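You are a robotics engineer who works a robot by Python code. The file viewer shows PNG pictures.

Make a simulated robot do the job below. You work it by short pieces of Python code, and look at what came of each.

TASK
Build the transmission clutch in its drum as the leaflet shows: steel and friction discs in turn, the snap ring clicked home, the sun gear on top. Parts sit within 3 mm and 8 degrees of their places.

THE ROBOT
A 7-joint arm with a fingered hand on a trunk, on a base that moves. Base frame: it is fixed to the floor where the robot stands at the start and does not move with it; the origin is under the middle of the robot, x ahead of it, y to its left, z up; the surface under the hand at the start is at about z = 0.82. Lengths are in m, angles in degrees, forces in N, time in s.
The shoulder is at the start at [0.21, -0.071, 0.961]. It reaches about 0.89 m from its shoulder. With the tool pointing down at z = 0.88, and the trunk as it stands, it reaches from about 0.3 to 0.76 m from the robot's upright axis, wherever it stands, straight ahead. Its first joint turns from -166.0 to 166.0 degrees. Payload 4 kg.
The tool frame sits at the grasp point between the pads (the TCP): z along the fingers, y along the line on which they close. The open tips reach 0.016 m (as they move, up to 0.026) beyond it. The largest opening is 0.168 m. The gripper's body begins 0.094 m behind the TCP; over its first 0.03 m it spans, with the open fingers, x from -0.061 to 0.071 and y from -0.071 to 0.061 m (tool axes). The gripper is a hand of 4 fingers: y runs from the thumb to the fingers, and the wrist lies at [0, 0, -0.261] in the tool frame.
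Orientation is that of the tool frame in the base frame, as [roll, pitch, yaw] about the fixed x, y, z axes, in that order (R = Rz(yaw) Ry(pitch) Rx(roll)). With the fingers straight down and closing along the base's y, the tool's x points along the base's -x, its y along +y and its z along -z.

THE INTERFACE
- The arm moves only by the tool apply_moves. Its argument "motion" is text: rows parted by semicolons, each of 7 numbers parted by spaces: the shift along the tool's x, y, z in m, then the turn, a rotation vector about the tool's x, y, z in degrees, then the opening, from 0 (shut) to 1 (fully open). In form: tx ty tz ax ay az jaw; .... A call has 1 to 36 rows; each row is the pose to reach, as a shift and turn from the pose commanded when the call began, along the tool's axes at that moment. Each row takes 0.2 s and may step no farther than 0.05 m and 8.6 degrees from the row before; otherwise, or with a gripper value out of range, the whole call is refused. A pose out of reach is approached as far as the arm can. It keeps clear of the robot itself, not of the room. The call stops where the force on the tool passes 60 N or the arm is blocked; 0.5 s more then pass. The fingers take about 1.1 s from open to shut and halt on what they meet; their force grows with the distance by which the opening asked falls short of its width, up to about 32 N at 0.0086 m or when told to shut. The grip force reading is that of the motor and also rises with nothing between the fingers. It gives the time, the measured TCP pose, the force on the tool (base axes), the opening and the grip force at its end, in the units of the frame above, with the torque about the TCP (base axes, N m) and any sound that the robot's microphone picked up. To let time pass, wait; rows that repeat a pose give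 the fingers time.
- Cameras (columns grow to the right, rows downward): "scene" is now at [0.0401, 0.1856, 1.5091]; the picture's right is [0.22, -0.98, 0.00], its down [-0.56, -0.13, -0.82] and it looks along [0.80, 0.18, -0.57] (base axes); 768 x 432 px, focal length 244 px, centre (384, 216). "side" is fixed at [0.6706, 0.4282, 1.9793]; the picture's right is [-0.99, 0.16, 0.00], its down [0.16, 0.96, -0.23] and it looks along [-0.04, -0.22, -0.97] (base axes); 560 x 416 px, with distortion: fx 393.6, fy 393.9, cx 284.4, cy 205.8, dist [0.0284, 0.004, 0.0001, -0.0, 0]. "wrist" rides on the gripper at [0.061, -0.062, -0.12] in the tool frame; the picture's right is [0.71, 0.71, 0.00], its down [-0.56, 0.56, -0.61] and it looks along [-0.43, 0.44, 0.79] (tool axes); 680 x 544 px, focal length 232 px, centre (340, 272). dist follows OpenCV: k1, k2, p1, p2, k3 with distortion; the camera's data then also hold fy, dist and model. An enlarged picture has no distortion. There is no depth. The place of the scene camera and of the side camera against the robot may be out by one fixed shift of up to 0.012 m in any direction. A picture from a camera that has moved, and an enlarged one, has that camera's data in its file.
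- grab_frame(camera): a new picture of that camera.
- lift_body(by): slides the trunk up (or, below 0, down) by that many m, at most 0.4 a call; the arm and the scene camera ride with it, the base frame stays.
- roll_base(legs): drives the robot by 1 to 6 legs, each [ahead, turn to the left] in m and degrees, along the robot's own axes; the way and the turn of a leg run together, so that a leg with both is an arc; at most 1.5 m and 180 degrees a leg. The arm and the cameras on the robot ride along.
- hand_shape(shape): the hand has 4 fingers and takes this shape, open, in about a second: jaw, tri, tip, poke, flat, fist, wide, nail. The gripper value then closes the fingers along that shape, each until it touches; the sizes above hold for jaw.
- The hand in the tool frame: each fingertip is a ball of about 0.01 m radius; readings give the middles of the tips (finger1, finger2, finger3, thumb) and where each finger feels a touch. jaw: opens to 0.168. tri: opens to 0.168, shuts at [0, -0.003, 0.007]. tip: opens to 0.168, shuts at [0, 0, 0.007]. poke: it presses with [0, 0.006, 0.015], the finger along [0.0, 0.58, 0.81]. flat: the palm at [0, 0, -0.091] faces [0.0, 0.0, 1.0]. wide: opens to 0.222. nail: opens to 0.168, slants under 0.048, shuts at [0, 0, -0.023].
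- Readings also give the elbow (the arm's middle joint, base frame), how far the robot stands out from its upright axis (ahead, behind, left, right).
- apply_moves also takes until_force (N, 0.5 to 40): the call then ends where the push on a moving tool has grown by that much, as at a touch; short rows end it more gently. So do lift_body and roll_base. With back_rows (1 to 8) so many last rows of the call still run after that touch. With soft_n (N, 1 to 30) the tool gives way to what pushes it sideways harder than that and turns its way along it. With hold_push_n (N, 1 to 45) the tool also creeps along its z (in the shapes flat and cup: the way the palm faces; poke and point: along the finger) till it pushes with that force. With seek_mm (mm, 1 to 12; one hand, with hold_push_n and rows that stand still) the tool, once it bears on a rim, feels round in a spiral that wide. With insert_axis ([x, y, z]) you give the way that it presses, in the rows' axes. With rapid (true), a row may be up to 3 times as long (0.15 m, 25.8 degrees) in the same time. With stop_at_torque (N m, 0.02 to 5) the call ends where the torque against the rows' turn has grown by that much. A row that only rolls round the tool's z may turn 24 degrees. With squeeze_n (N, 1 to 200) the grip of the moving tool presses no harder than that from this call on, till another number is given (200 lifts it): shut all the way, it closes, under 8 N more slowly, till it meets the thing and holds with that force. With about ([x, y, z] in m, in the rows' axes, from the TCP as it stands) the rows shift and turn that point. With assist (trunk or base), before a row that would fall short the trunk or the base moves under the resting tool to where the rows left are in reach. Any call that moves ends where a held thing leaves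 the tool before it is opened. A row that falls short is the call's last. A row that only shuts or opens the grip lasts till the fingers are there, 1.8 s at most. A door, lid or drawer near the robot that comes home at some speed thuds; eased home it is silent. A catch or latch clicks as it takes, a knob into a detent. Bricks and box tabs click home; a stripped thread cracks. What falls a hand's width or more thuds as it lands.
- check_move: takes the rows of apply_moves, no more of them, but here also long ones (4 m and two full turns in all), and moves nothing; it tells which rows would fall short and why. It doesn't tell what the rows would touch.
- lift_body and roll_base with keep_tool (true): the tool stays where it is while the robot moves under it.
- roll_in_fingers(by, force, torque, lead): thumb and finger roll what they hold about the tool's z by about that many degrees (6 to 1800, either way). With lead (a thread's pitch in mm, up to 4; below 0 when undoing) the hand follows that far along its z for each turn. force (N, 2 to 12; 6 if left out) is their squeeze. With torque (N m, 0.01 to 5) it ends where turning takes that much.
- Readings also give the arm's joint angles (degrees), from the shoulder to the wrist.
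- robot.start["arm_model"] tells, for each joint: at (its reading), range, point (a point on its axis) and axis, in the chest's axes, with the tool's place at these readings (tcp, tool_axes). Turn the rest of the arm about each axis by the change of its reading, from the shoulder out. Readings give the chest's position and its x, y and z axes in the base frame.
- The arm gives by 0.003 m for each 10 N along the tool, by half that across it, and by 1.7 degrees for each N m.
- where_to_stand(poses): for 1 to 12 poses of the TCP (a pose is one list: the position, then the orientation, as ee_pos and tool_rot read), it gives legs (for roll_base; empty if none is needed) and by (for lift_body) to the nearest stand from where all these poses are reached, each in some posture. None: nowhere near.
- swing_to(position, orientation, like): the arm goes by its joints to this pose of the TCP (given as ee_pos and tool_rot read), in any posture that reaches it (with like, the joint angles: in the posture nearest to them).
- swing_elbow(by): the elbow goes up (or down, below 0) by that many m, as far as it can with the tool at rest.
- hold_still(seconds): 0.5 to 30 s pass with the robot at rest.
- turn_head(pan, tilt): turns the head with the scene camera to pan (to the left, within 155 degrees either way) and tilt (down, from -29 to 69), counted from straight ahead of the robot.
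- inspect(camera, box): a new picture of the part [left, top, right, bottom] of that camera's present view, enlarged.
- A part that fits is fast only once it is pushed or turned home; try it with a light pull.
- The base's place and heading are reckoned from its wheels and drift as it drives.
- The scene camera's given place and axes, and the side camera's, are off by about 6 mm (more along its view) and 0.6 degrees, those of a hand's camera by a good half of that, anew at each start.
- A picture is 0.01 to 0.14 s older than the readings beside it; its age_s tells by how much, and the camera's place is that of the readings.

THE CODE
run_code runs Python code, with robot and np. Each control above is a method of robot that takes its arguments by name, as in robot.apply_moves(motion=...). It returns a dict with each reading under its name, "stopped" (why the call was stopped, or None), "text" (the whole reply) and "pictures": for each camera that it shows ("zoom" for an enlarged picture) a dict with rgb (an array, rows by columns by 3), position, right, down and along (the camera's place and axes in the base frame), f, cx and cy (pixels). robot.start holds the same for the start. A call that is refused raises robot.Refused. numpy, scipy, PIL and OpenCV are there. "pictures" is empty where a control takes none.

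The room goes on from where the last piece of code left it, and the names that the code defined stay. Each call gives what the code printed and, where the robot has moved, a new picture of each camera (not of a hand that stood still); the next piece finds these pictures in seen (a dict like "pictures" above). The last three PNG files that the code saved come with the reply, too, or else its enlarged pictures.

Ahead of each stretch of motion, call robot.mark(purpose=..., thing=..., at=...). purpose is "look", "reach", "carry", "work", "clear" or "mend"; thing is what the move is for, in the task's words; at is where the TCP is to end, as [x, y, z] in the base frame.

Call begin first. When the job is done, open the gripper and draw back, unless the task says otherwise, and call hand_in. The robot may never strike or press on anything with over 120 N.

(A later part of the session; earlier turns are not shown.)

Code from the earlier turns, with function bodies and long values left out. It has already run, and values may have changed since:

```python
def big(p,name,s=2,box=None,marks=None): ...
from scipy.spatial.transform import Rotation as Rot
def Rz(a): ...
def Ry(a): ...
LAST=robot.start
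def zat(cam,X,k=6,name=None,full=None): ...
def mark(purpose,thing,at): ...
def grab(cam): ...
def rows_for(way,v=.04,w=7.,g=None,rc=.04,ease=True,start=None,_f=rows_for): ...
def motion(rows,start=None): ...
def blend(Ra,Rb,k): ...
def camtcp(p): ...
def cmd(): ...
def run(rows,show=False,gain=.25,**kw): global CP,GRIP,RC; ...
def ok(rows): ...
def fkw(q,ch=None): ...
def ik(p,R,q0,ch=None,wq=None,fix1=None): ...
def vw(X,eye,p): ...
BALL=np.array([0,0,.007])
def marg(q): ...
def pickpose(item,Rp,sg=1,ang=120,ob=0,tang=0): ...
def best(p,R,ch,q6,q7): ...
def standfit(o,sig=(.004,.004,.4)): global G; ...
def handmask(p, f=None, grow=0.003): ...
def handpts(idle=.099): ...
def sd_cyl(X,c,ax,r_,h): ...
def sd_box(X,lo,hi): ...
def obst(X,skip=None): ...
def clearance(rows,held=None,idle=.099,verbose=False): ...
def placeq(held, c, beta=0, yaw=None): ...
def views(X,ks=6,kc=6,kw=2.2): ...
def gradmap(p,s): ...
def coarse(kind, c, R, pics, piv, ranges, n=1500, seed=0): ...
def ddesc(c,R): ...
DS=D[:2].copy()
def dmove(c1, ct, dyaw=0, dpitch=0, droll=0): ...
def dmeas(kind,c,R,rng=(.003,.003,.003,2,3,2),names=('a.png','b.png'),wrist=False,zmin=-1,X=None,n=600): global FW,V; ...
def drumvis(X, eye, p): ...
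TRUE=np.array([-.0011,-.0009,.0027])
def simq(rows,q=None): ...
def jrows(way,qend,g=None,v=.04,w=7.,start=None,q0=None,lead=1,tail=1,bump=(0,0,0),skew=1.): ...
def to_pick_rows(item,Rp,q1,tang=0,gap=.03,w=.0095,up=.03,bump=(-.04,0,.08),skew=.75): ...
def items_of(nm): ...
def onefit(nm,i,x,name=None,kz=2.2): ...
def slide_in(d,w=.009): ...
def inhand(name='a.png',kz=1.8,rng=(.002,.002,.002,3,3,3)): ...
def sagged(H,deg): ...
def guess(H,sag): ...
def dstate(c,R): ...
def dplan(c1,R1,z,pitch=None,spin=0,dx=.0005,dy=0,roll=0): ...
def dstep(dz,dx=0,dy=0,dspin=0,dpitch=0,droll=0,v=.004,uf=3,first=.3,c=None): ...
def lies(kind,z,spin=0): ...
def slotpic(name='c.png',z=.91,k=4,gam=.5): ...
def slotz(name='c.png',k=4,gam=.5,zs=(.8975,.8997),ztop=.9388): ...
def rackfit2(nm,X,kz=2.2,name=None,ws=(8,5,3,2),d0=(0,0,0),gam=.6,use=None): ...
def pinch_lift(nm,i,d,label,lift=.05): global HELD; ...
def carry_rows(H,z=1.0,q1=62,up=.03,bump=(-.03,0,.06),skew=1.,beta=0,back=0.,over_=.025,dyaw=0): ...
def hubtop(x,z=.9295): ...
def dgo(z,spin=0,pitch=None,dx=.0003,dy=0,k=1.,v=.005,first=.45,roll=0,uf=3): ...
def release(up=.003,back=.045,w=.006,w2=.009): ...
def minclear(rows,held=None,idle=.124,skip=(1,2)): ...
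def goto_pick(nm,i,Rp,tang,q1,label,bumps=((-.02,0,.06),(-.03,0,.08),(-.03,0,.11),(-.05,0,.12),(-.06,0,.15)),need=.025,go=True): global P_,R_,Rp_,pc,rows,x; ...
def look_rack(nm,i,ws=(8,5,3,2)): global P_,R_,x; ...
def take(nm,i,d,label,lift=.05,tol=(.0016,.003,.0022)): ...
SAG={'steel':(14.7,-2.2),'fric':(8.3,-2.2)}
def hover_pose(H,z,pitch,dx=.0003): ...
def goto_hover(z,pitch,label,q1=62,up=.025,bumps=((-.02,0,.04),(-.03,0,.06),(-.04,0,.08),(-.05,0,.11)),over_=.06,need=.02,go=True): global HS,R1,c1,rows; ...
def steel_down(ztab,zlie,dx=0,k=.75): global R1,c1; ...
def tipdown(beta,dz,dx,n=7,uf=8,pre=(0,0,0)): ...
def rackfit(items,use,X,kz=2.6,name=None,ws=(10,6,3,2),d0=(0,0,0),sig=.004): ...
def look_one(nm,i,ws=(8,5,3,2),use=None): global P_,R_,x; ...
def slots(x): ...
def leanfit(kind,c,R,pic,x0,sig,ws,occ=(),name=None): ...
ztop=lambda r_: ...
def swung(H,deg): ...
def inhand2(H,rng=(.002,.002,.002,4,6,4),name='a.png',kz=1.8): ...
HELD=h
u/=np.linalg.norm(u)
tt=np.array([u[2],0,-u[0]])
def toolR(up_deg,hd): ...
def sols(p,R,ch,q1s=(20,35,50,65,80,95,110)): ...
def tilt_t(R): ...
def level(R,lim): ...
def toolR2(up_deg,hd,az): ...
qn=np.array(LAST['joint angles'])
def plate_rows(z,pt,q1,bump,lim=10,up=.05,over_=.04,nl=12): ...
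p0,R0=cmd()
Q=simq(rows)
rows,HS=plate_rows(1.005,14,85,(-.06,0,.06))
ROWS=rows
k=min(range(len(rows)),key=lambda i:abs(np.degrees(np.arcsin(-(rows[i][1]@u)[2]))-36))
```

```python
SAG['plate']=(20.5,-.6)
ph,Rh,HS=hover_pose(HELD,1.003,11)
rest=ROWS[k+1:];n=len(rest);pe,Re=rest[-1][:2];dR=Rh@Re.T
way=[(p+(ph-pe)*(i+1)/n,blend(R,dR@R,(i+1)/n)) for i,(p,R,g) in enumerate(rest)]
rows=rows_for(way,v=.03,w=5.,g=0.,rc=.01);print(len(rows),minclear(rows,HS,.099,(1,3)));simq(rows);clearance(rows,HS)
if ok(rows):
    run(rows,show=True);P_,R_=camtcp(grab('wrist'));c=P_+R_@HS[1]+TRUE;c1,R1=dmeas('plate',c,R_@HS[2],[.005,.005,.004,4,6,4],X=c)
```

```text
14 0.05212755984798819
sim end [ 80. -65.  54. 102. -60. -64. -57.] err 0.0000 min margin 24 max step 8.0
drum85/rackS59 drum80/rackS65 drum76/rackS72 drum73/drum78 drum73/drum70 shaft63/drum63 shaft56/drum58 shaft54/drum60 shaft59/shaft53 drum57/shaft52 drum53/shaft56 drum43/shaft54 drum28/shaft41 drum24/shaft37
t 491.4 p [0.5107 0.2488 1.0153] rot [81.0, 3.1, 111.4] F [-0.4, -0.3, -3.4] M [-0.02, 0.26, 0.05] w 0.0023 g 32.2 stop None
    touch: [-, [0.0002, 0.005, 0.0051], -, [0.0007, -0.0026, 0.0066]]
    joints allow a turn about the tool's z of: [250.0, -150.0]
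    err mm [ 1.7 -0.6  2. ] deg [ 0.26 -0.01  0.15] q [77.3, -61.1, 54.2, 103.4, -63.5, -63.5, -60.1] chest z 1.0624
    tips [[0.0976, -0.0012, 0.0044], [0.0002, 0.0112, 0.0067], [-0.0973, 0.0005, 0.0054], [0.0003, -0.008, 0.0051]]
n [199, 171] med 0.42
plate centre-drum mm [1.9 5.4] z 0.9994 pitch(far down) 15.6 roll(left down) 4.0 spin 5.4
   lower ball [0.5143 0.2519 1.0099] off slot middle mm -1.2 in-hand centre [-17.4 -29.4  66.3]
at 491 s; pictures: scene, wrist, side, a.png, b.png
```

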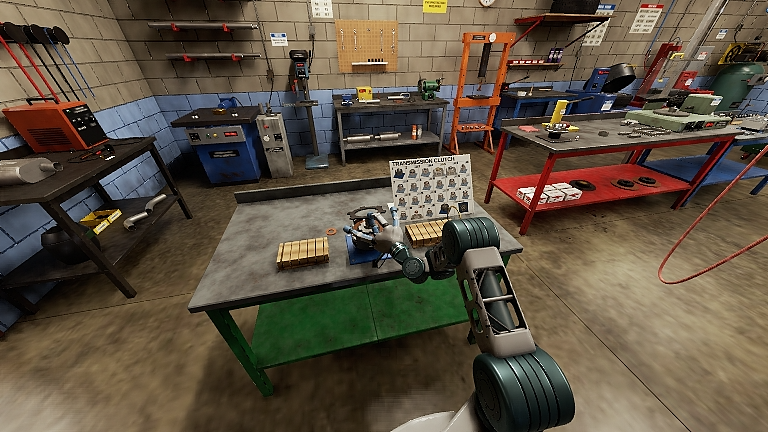

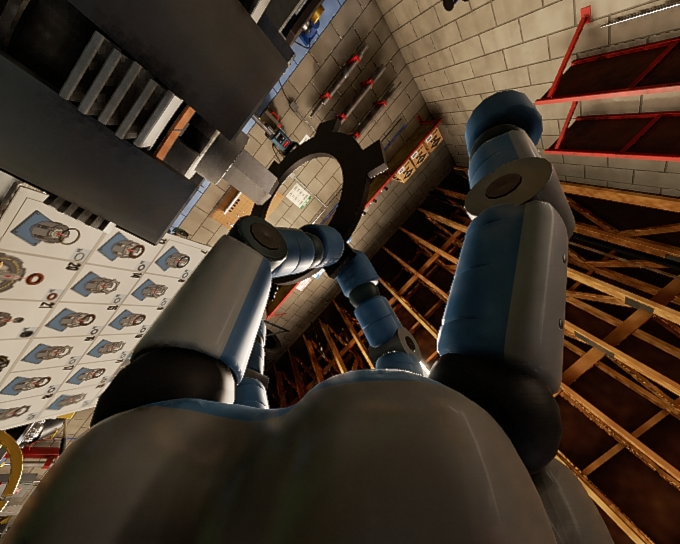

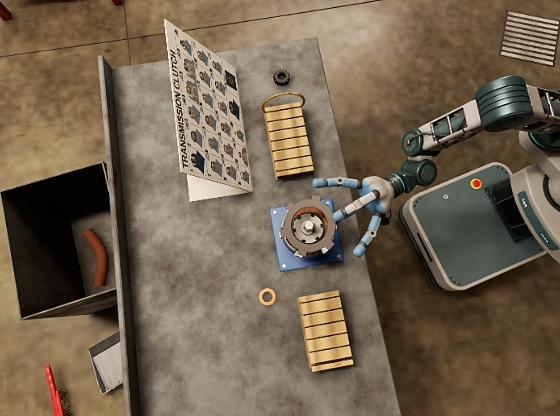

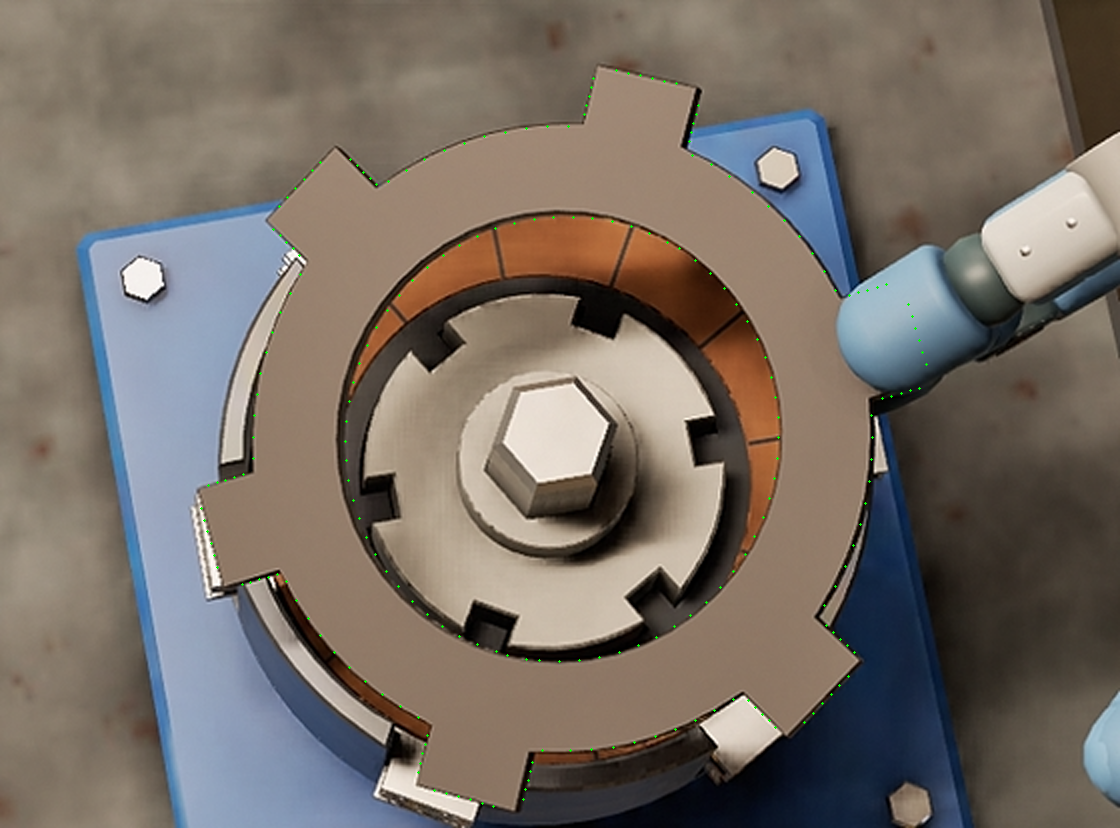

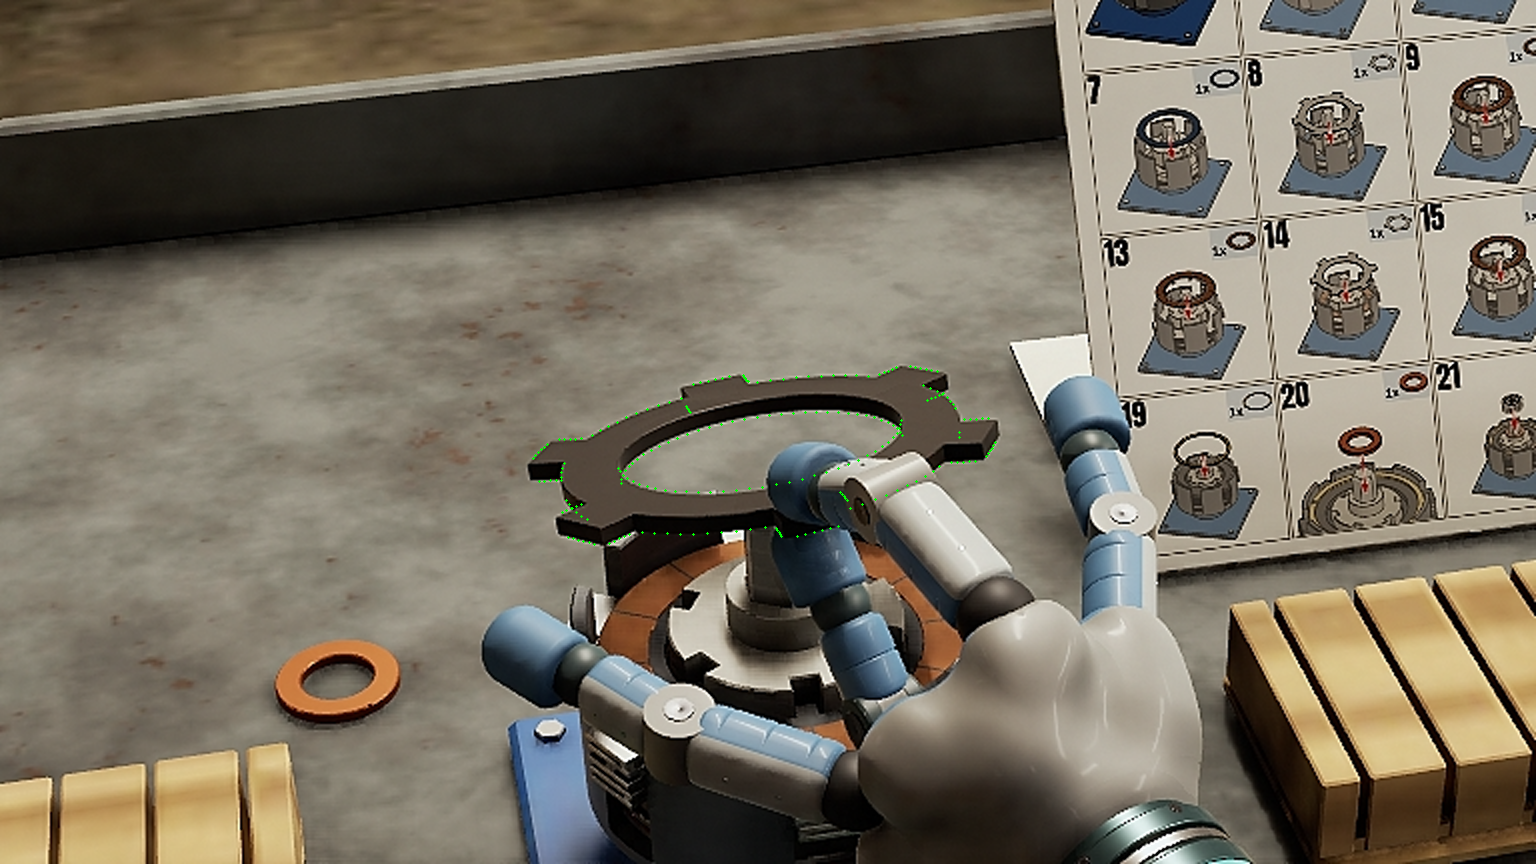

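```python
mark('carry','end plate',[DS[0]-.068,DS[1],.95])
ct,Rd=dgo(.965,spin=0,pitch=13.5,dx=0,k=.95,v=.005,first=.6)
c1,R1=dmeas('plate',ct,Rd,[.003,.003,.003,3,4,3],X=ct)
```

```text
t 493.4 p [0.5071 0.2489 0.9778] rot [78.0, 0.5, 106.4] F [0.0, -1.3, -5.1] M [0.01, 0.3, 0.0] w 0.0023 g 32.3 stop None
    touch: [-, [0.0004, 0.0055, 0.0039], -, [-0.0004, -0.0035, 0.0064]]
    joints allow a turn about the tool's z of: [250.0, -160.0]
    err mm [ 0.6 -0.6  1.7] deg [-0.1   0.19  0.29] q [80.6, -68.5, 65.0, 96.2, -66.4, -74.7, -63.2] chest z 1.0624
n [197, 168] med 0.42
plate centre-drum mm [-1.1 -1.3] z 0.9662 pitch(far down) 13.5 roll(left down) -0.9 spin -0.4
   lower ball [0.5112 0.25   0.9749] off slot middle mm -1.7 in-hand centre [-16.7 -30.   65.8]
at 493 s; pictures: scene, wrist, side, a.png, b.png
```

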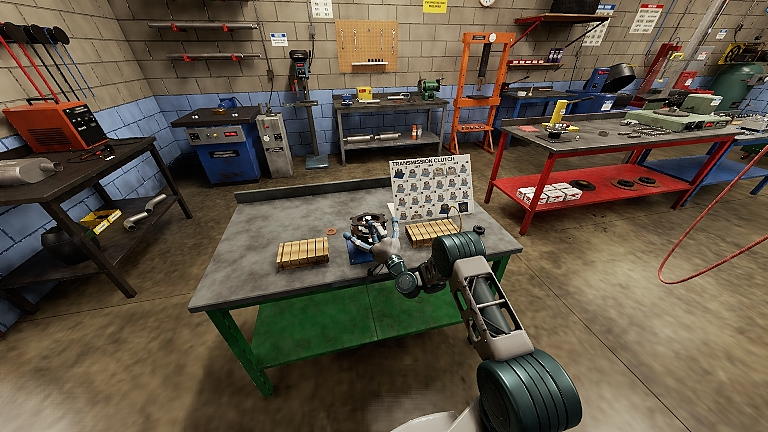

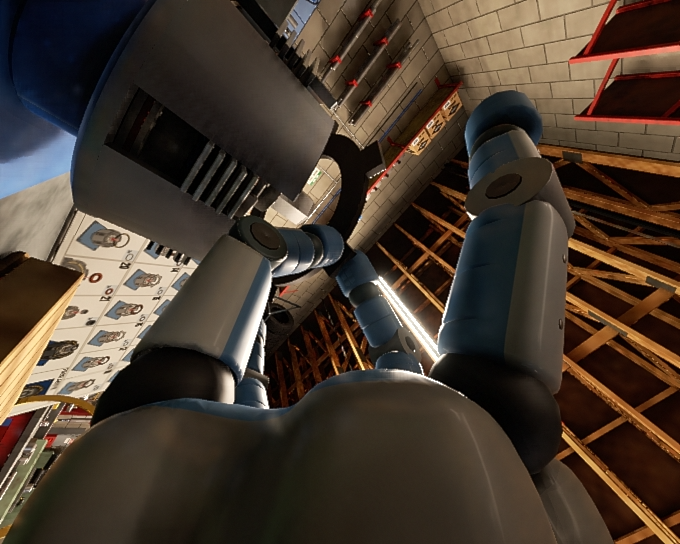

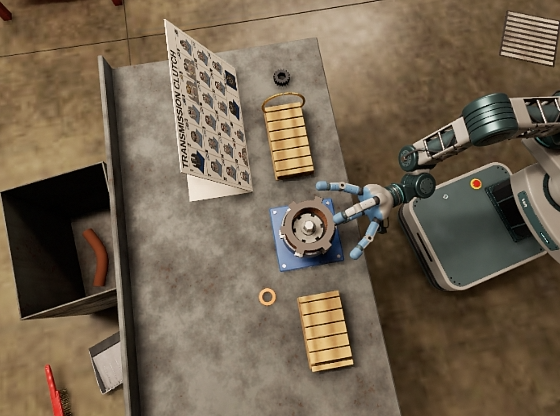

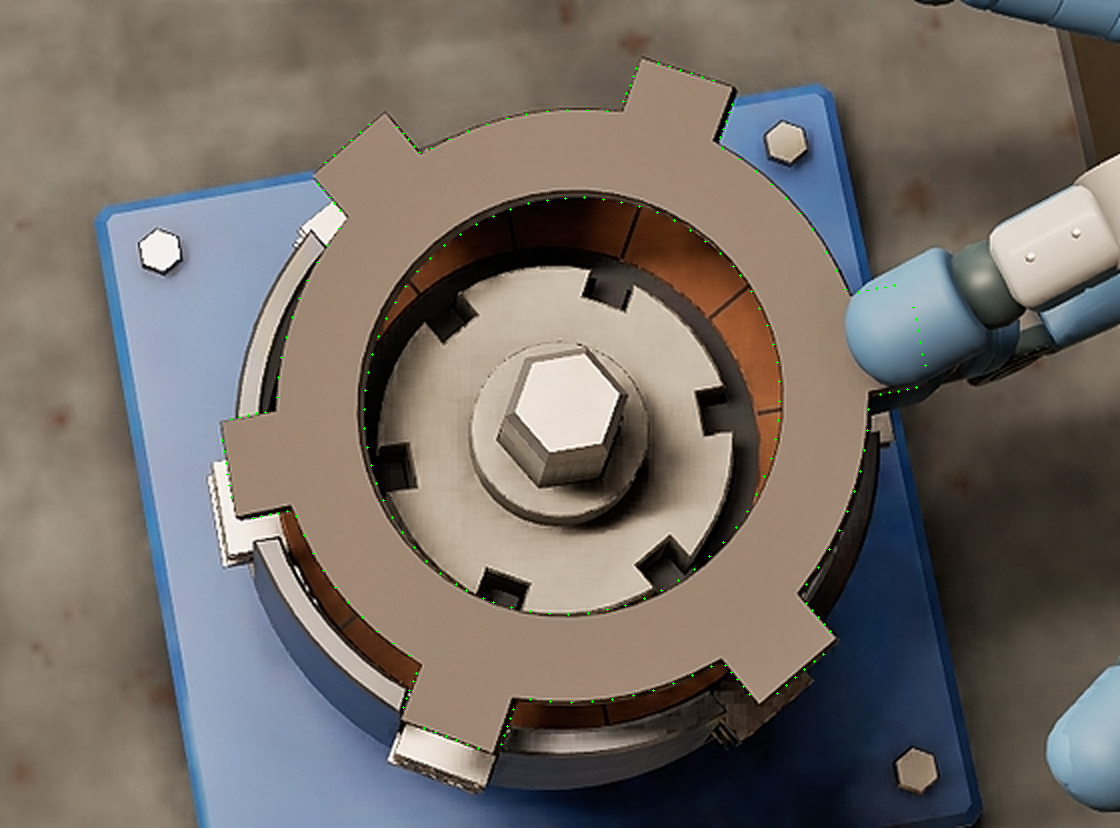

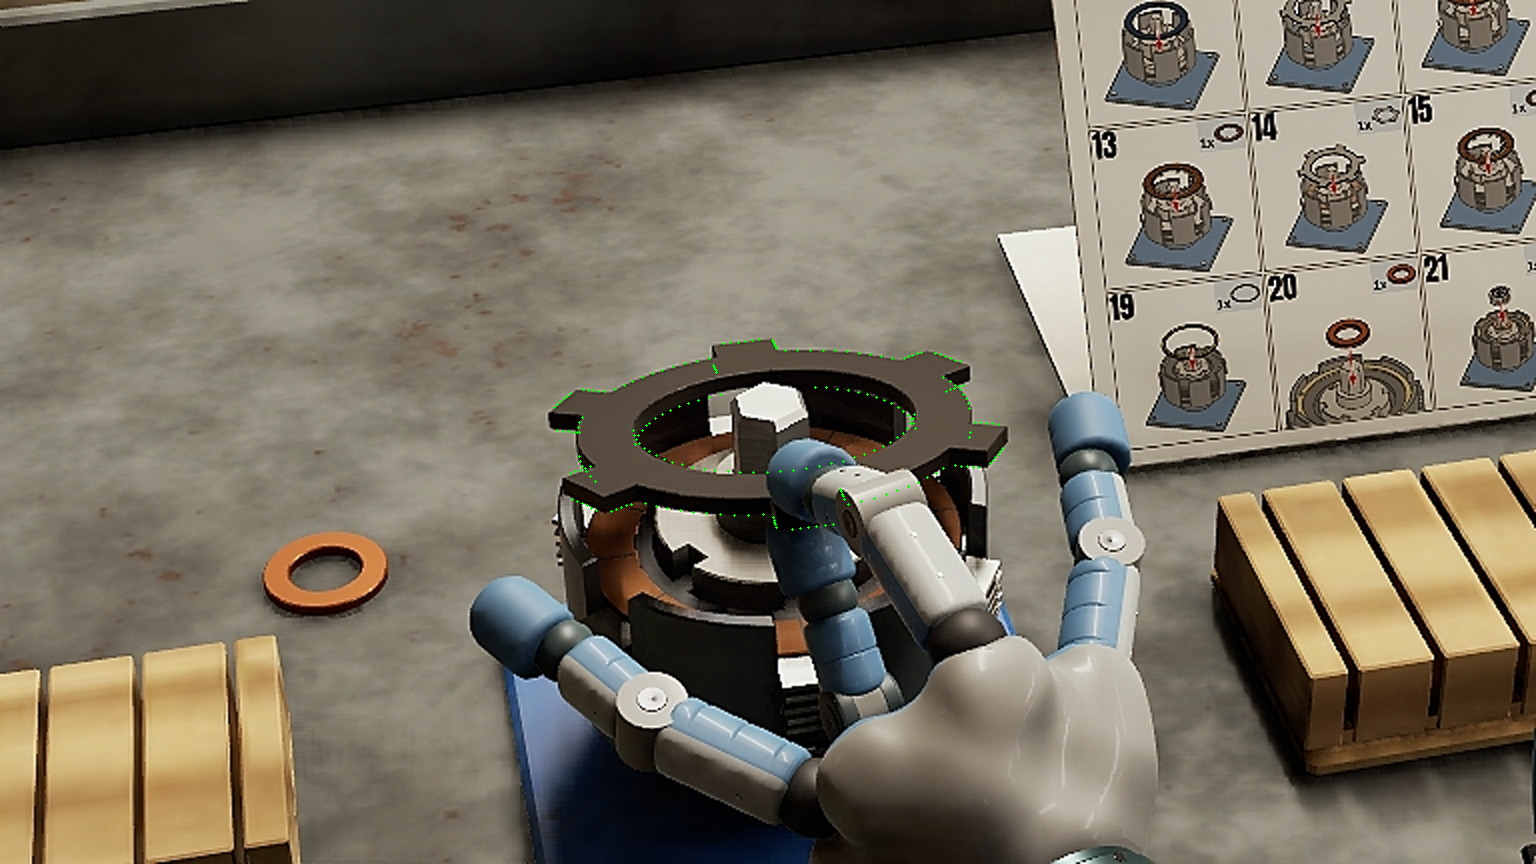

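```python
p0,R0=cmd();pe=p0+[0,0,-.025];HP,rad=handpts(.099);o=obst(pe+HP@R0.T);print({k:round(float((v-rad).min()),3) for k,v in o.items()},'cam',(pe+R0@[.061,-.062,-.12]).round(3))
simq([(p0+[0,0,-.005*i],R0,0) for i in range(1,6)])
if ok([(p0+[0,0,-.005*i],R0,0) for i in range(1,6)]):
    ct,Rd=dgo(.9425,spin=0,dx=.001,k=.8,v=.0035,first=.3)
    c1,R1=dmeas('plate',ct,Rd,[.003,.003,.004,3,5,2],X=ct);slotpic(z=.935)
```

```text
{'drum': -0.01, 'shaft': 0.041, 'table': 0.011, 'rackF': 0.102, 'rackS': 0.107, 'leaf': 0.935, 'F6': 0.28} cam [0.39  0.28  0.865]
sim end [ 82. -71.  71.  91. -67. -76. -64.] err 0.0000 min margin 17 max step 1.0
t 495.7 p [0.5075 0.2492 0.9543] rot [78.1, 0.5, 106.4] F [-0.6, 0.4, -2.1] M [-0.05, 0.38, 0.01] w 0.0023 g 32.1 stop stopped in row 7: the force on the tool changed by as much as was asked; the commanded pose now lies on the row's line, as far along as the tool got
    touch: [-, [0.0, 0.0046, 0.0042], -, [0.0005, -0.0033, 0.0069]]
    joints allow a turn about the tool's z of: [250.0, -160.0]
    stopped in row 7: the force on the tool changed by as much as was asked; the commanded pose now lies on the row's line, as far along as the tool got
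    err mm [-0.8 -0.8  1.4] deg [-0.1   0.24 -0.08] q [81.8, -70.0, 70.2, 91.3, -66.4, -75.0, -63.3] chest z 1.0624
n [174, 110] med 0.49
plate centre-drum mm [1.2 0.5] z 0.9459 pitch(far down) 10.3 roll(left down) 1.8 spin 0.6
   lower ball [0.5129 0.2511 0.951 ] off slot middle mm -1.0 in-hand centre [-16.5 -26.7  67.4]
at 496 s; pictures: scene, wrist, side, a.png, b.png, c.png
```

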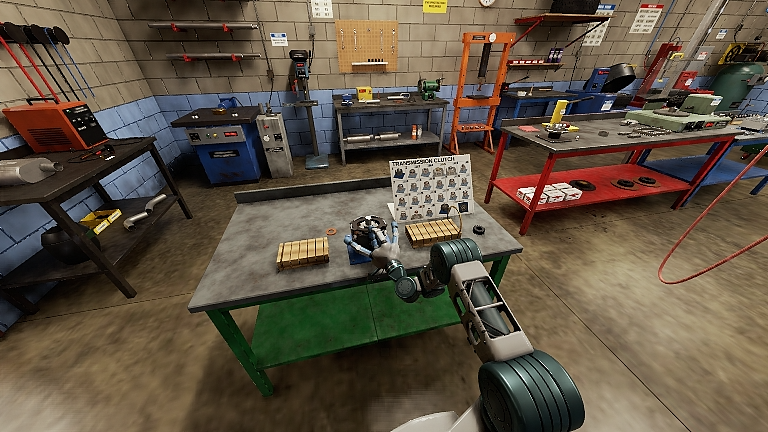

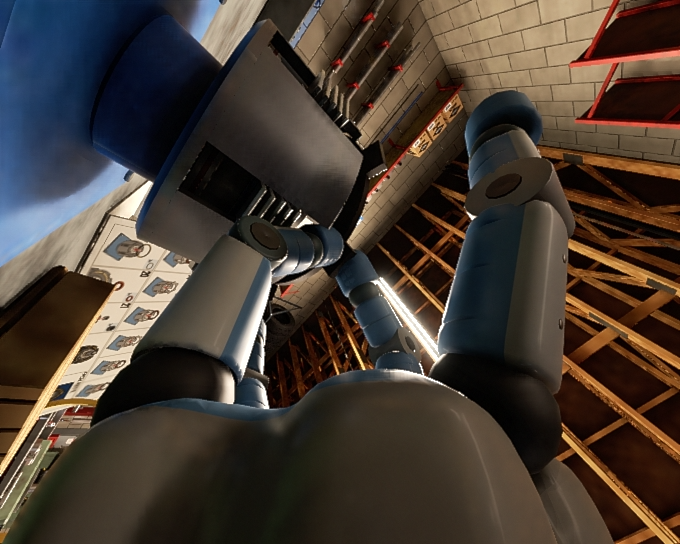

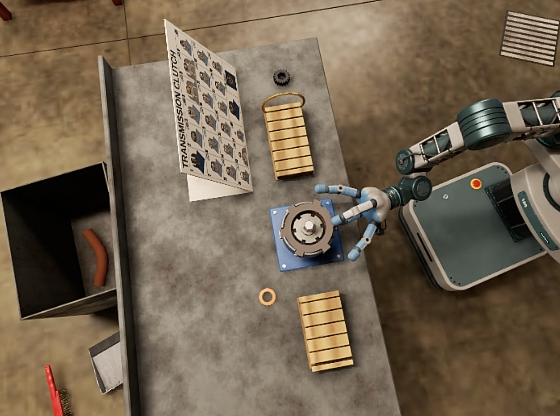

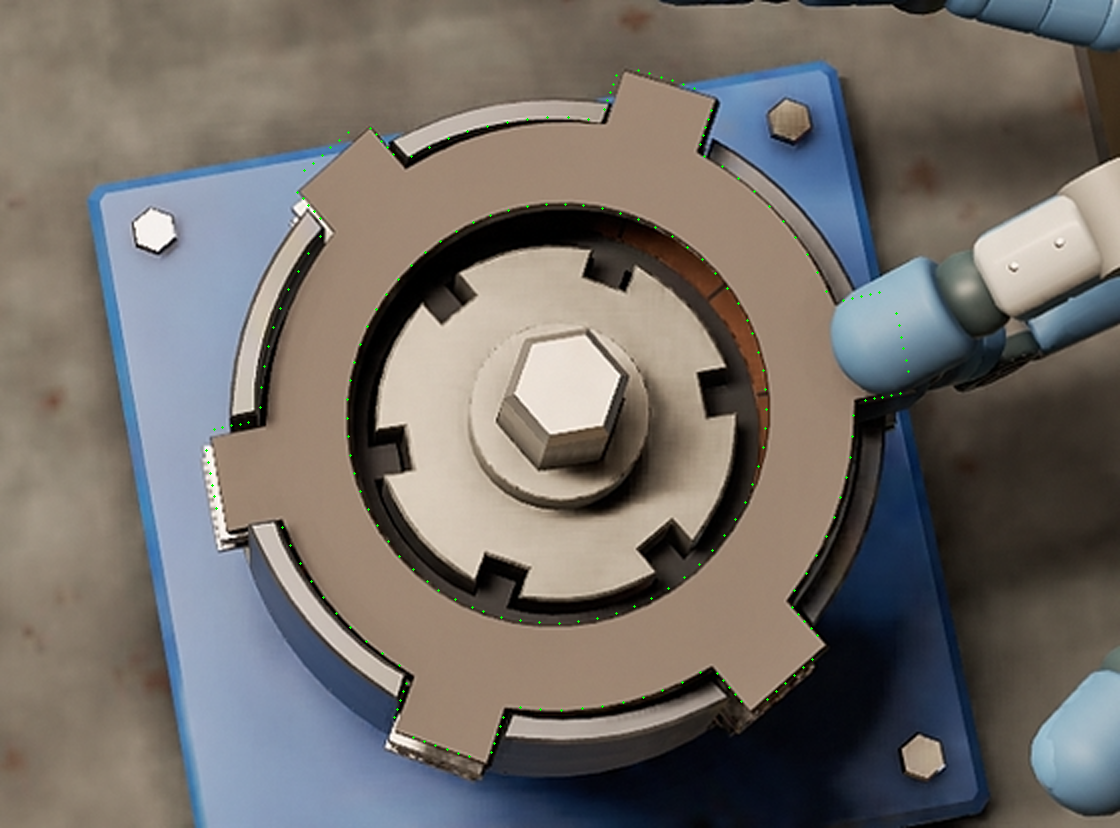

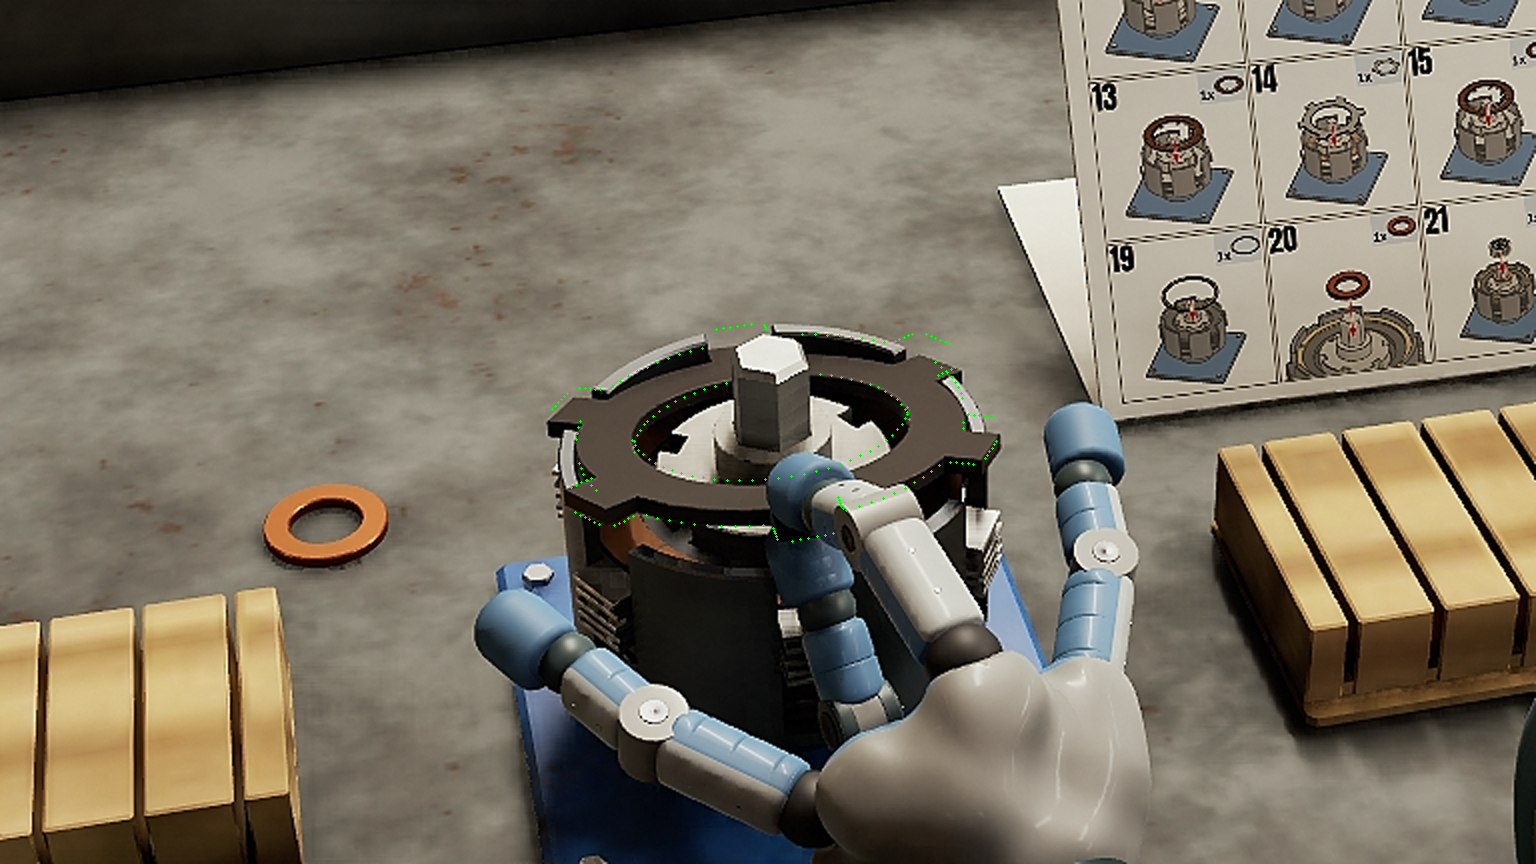

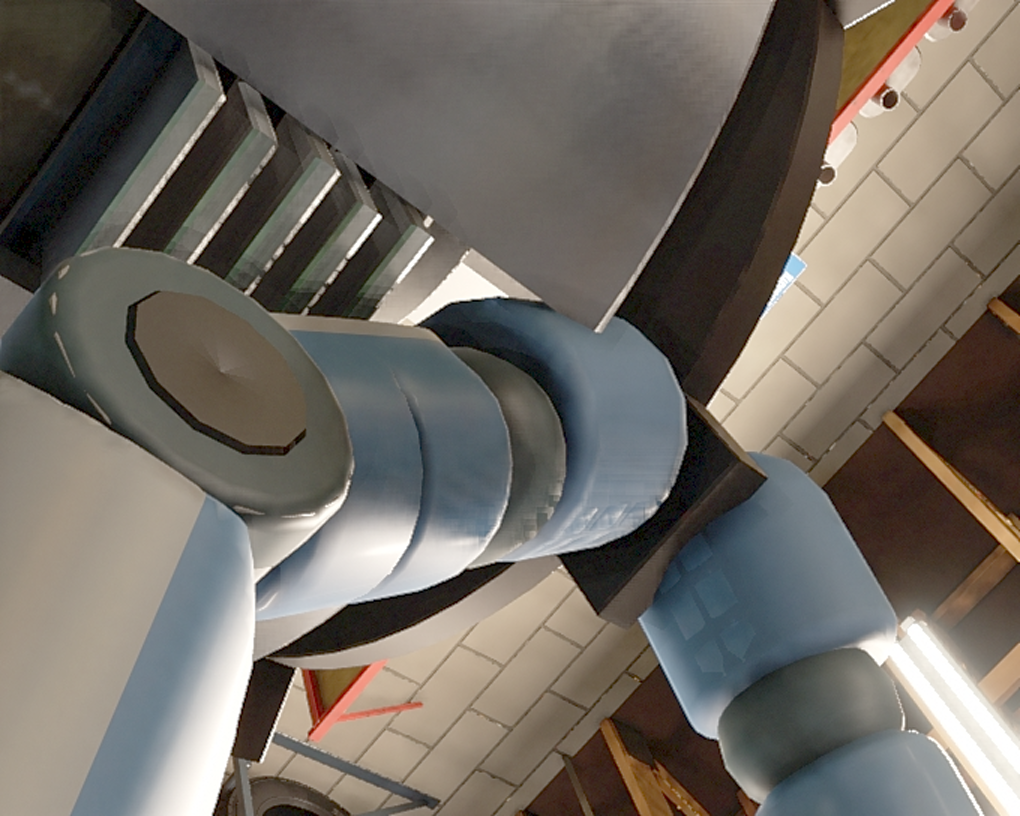

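```python
c1,R1=dmeas('plate',ct,Rd,X=ct,n=0)
f=grab('scene');v=zat('scene',[DS[0]-.075,DS[1],.93],12,full=f);v=dict(v);v['rgb']=(255*(np.asarray(v['rgb'])/255.)**.6).astype(np.uint8);big(v,'c.png',1.5)
```

```text
n [172, 133] med 0.44
plate centre-drum mm [0.3 0.6] z 0.9420 pitch(far down) 12.9 roll(left down) -0.8 spin 0.4
   lower ball [0.5129 0.2511 0.951 ] off slot middle mm -1.0 in-hand centre [-16.  -30.3  65.7]
at 496 s; pictures: a.png, b.png, c.png
```

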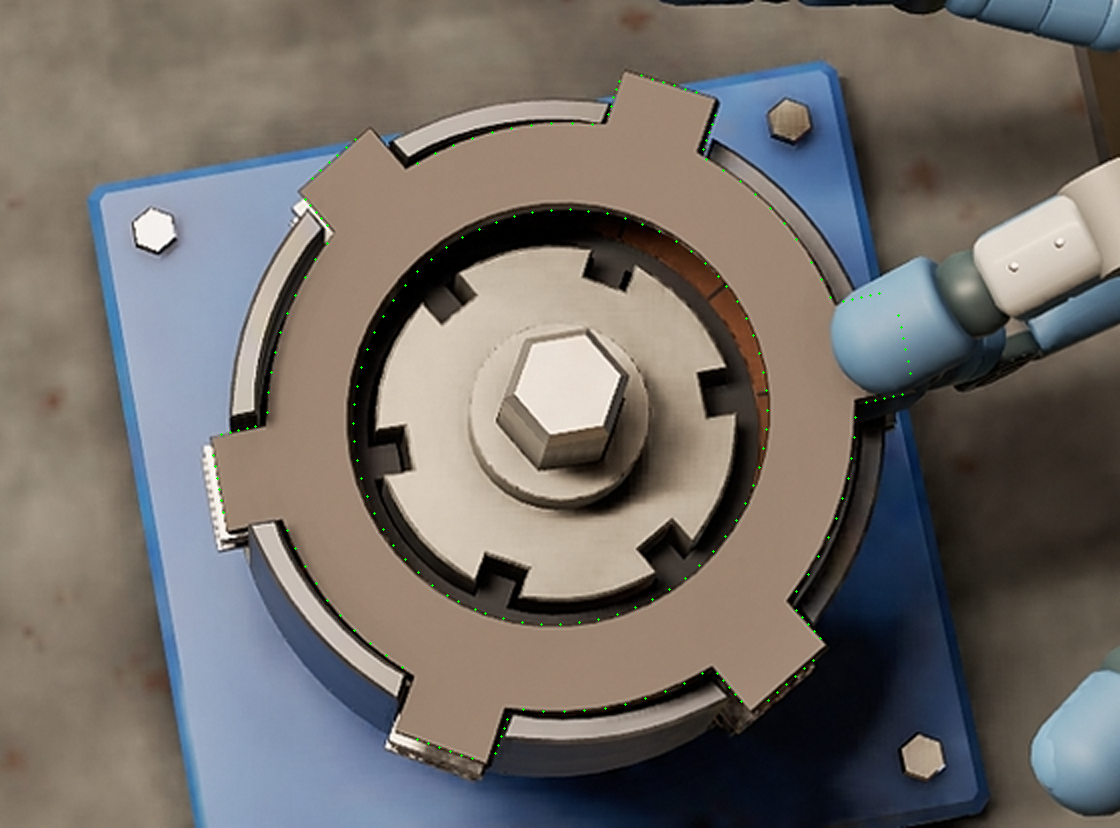

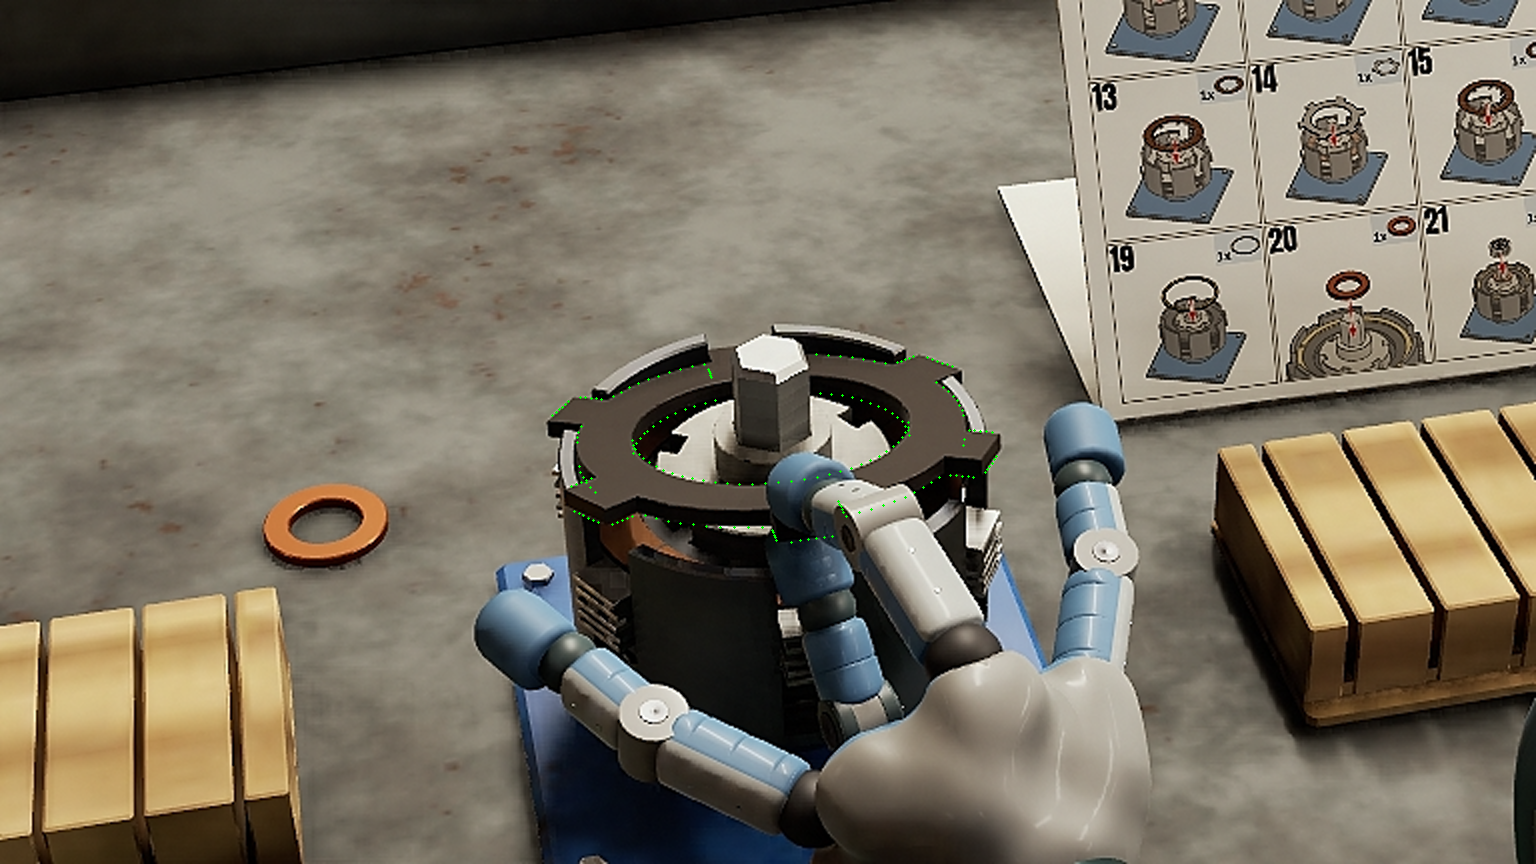

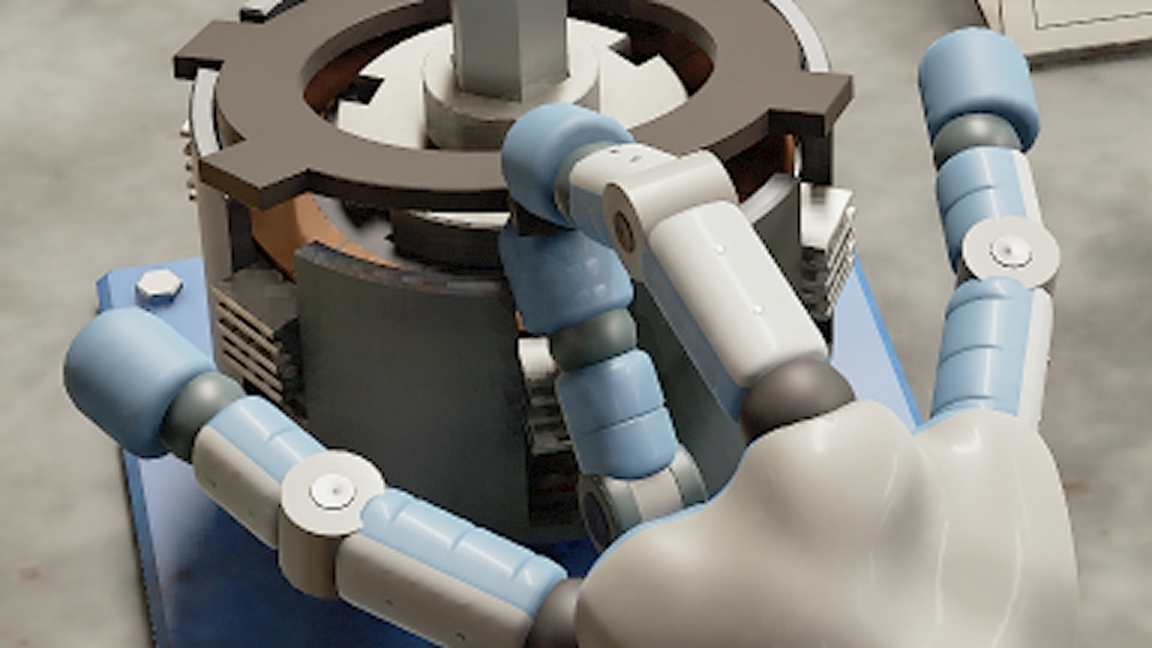

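```python
def tipdown2(beta,dz,dx,az,n=8,uf=7,dy=0):
    p0,R0=cmd();piv=p0+R0@np.array([0,0,.0055]);ax=Rz(az)@np.array([0,1.,0]);rows=[]
    for i in range(1,n+1):
        s=i/n;Q=Rot.from_rotvec(ax*np.radians(beta*s)).as_matrix();rows.append((piv+[dx*s,dy*s,dz*s**1.4]+Q@(p0-piv),Q@R0,0.))
    simq(rows)
    if ok(rows): return run(rows,until_force=uf,show=True)
r=tipdown2(24,-.011,-.001,9,n=9)
ct=np.r_[DS+[-.0003,.0003],.9335];Rd=Rz(.75)@Ry(8)
c1,R1=dmeas('plate',ct,Rd,X=ct,n=0);slotpic(z=.935)
```

```text
sim end [ 46. -25.  37. 129. -43. -56. -41.] err 0.0000 min margin 18 max step 6.0
t 498.1 p [0.5072 0.2499 0.9433] rot [101.4, -2.1, 106.0] F [0.8, -0.8, -2.9] M [-0.03, 0.08, 0.01] w 0.0029 g 32.5 stop None
    touch: [-, [0.0001, 0.0003, 0.0041], -, [0.0, -0.0057, 0.0071]]
    joints allow a turn about the tool's z of: [240.0, -160.0]
    err mm [-0.1 -0.1 -2.3] deg [-0.08 -0.32 -0.12] q [46.2, -25.4, 37.9, 129.3, -44.2, -56.9, -41.8] chest z 1.0624
    tips [[0.0976, -0.0012, 0.0044], [-0.0001, 0.0053, 0.0038], [-0.0973, 0.0005, 0.0054], [-0.0002, -0.0114, 0.0065]]
n [163, 98] med 0.47
plate centre-drum mm [-0.1  0.7] z 0.9325 pitch(far down) 7.6 roll(left down) -1.7 spin -0.0
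   lower ball [0.5098 0.2509 0.9338] off slot middle mm -0.3 in-hand centre [-16.6   1.3  72. ]
at 498 s; pictures: scene, wrist, side, a.png, b.png, c.png
```

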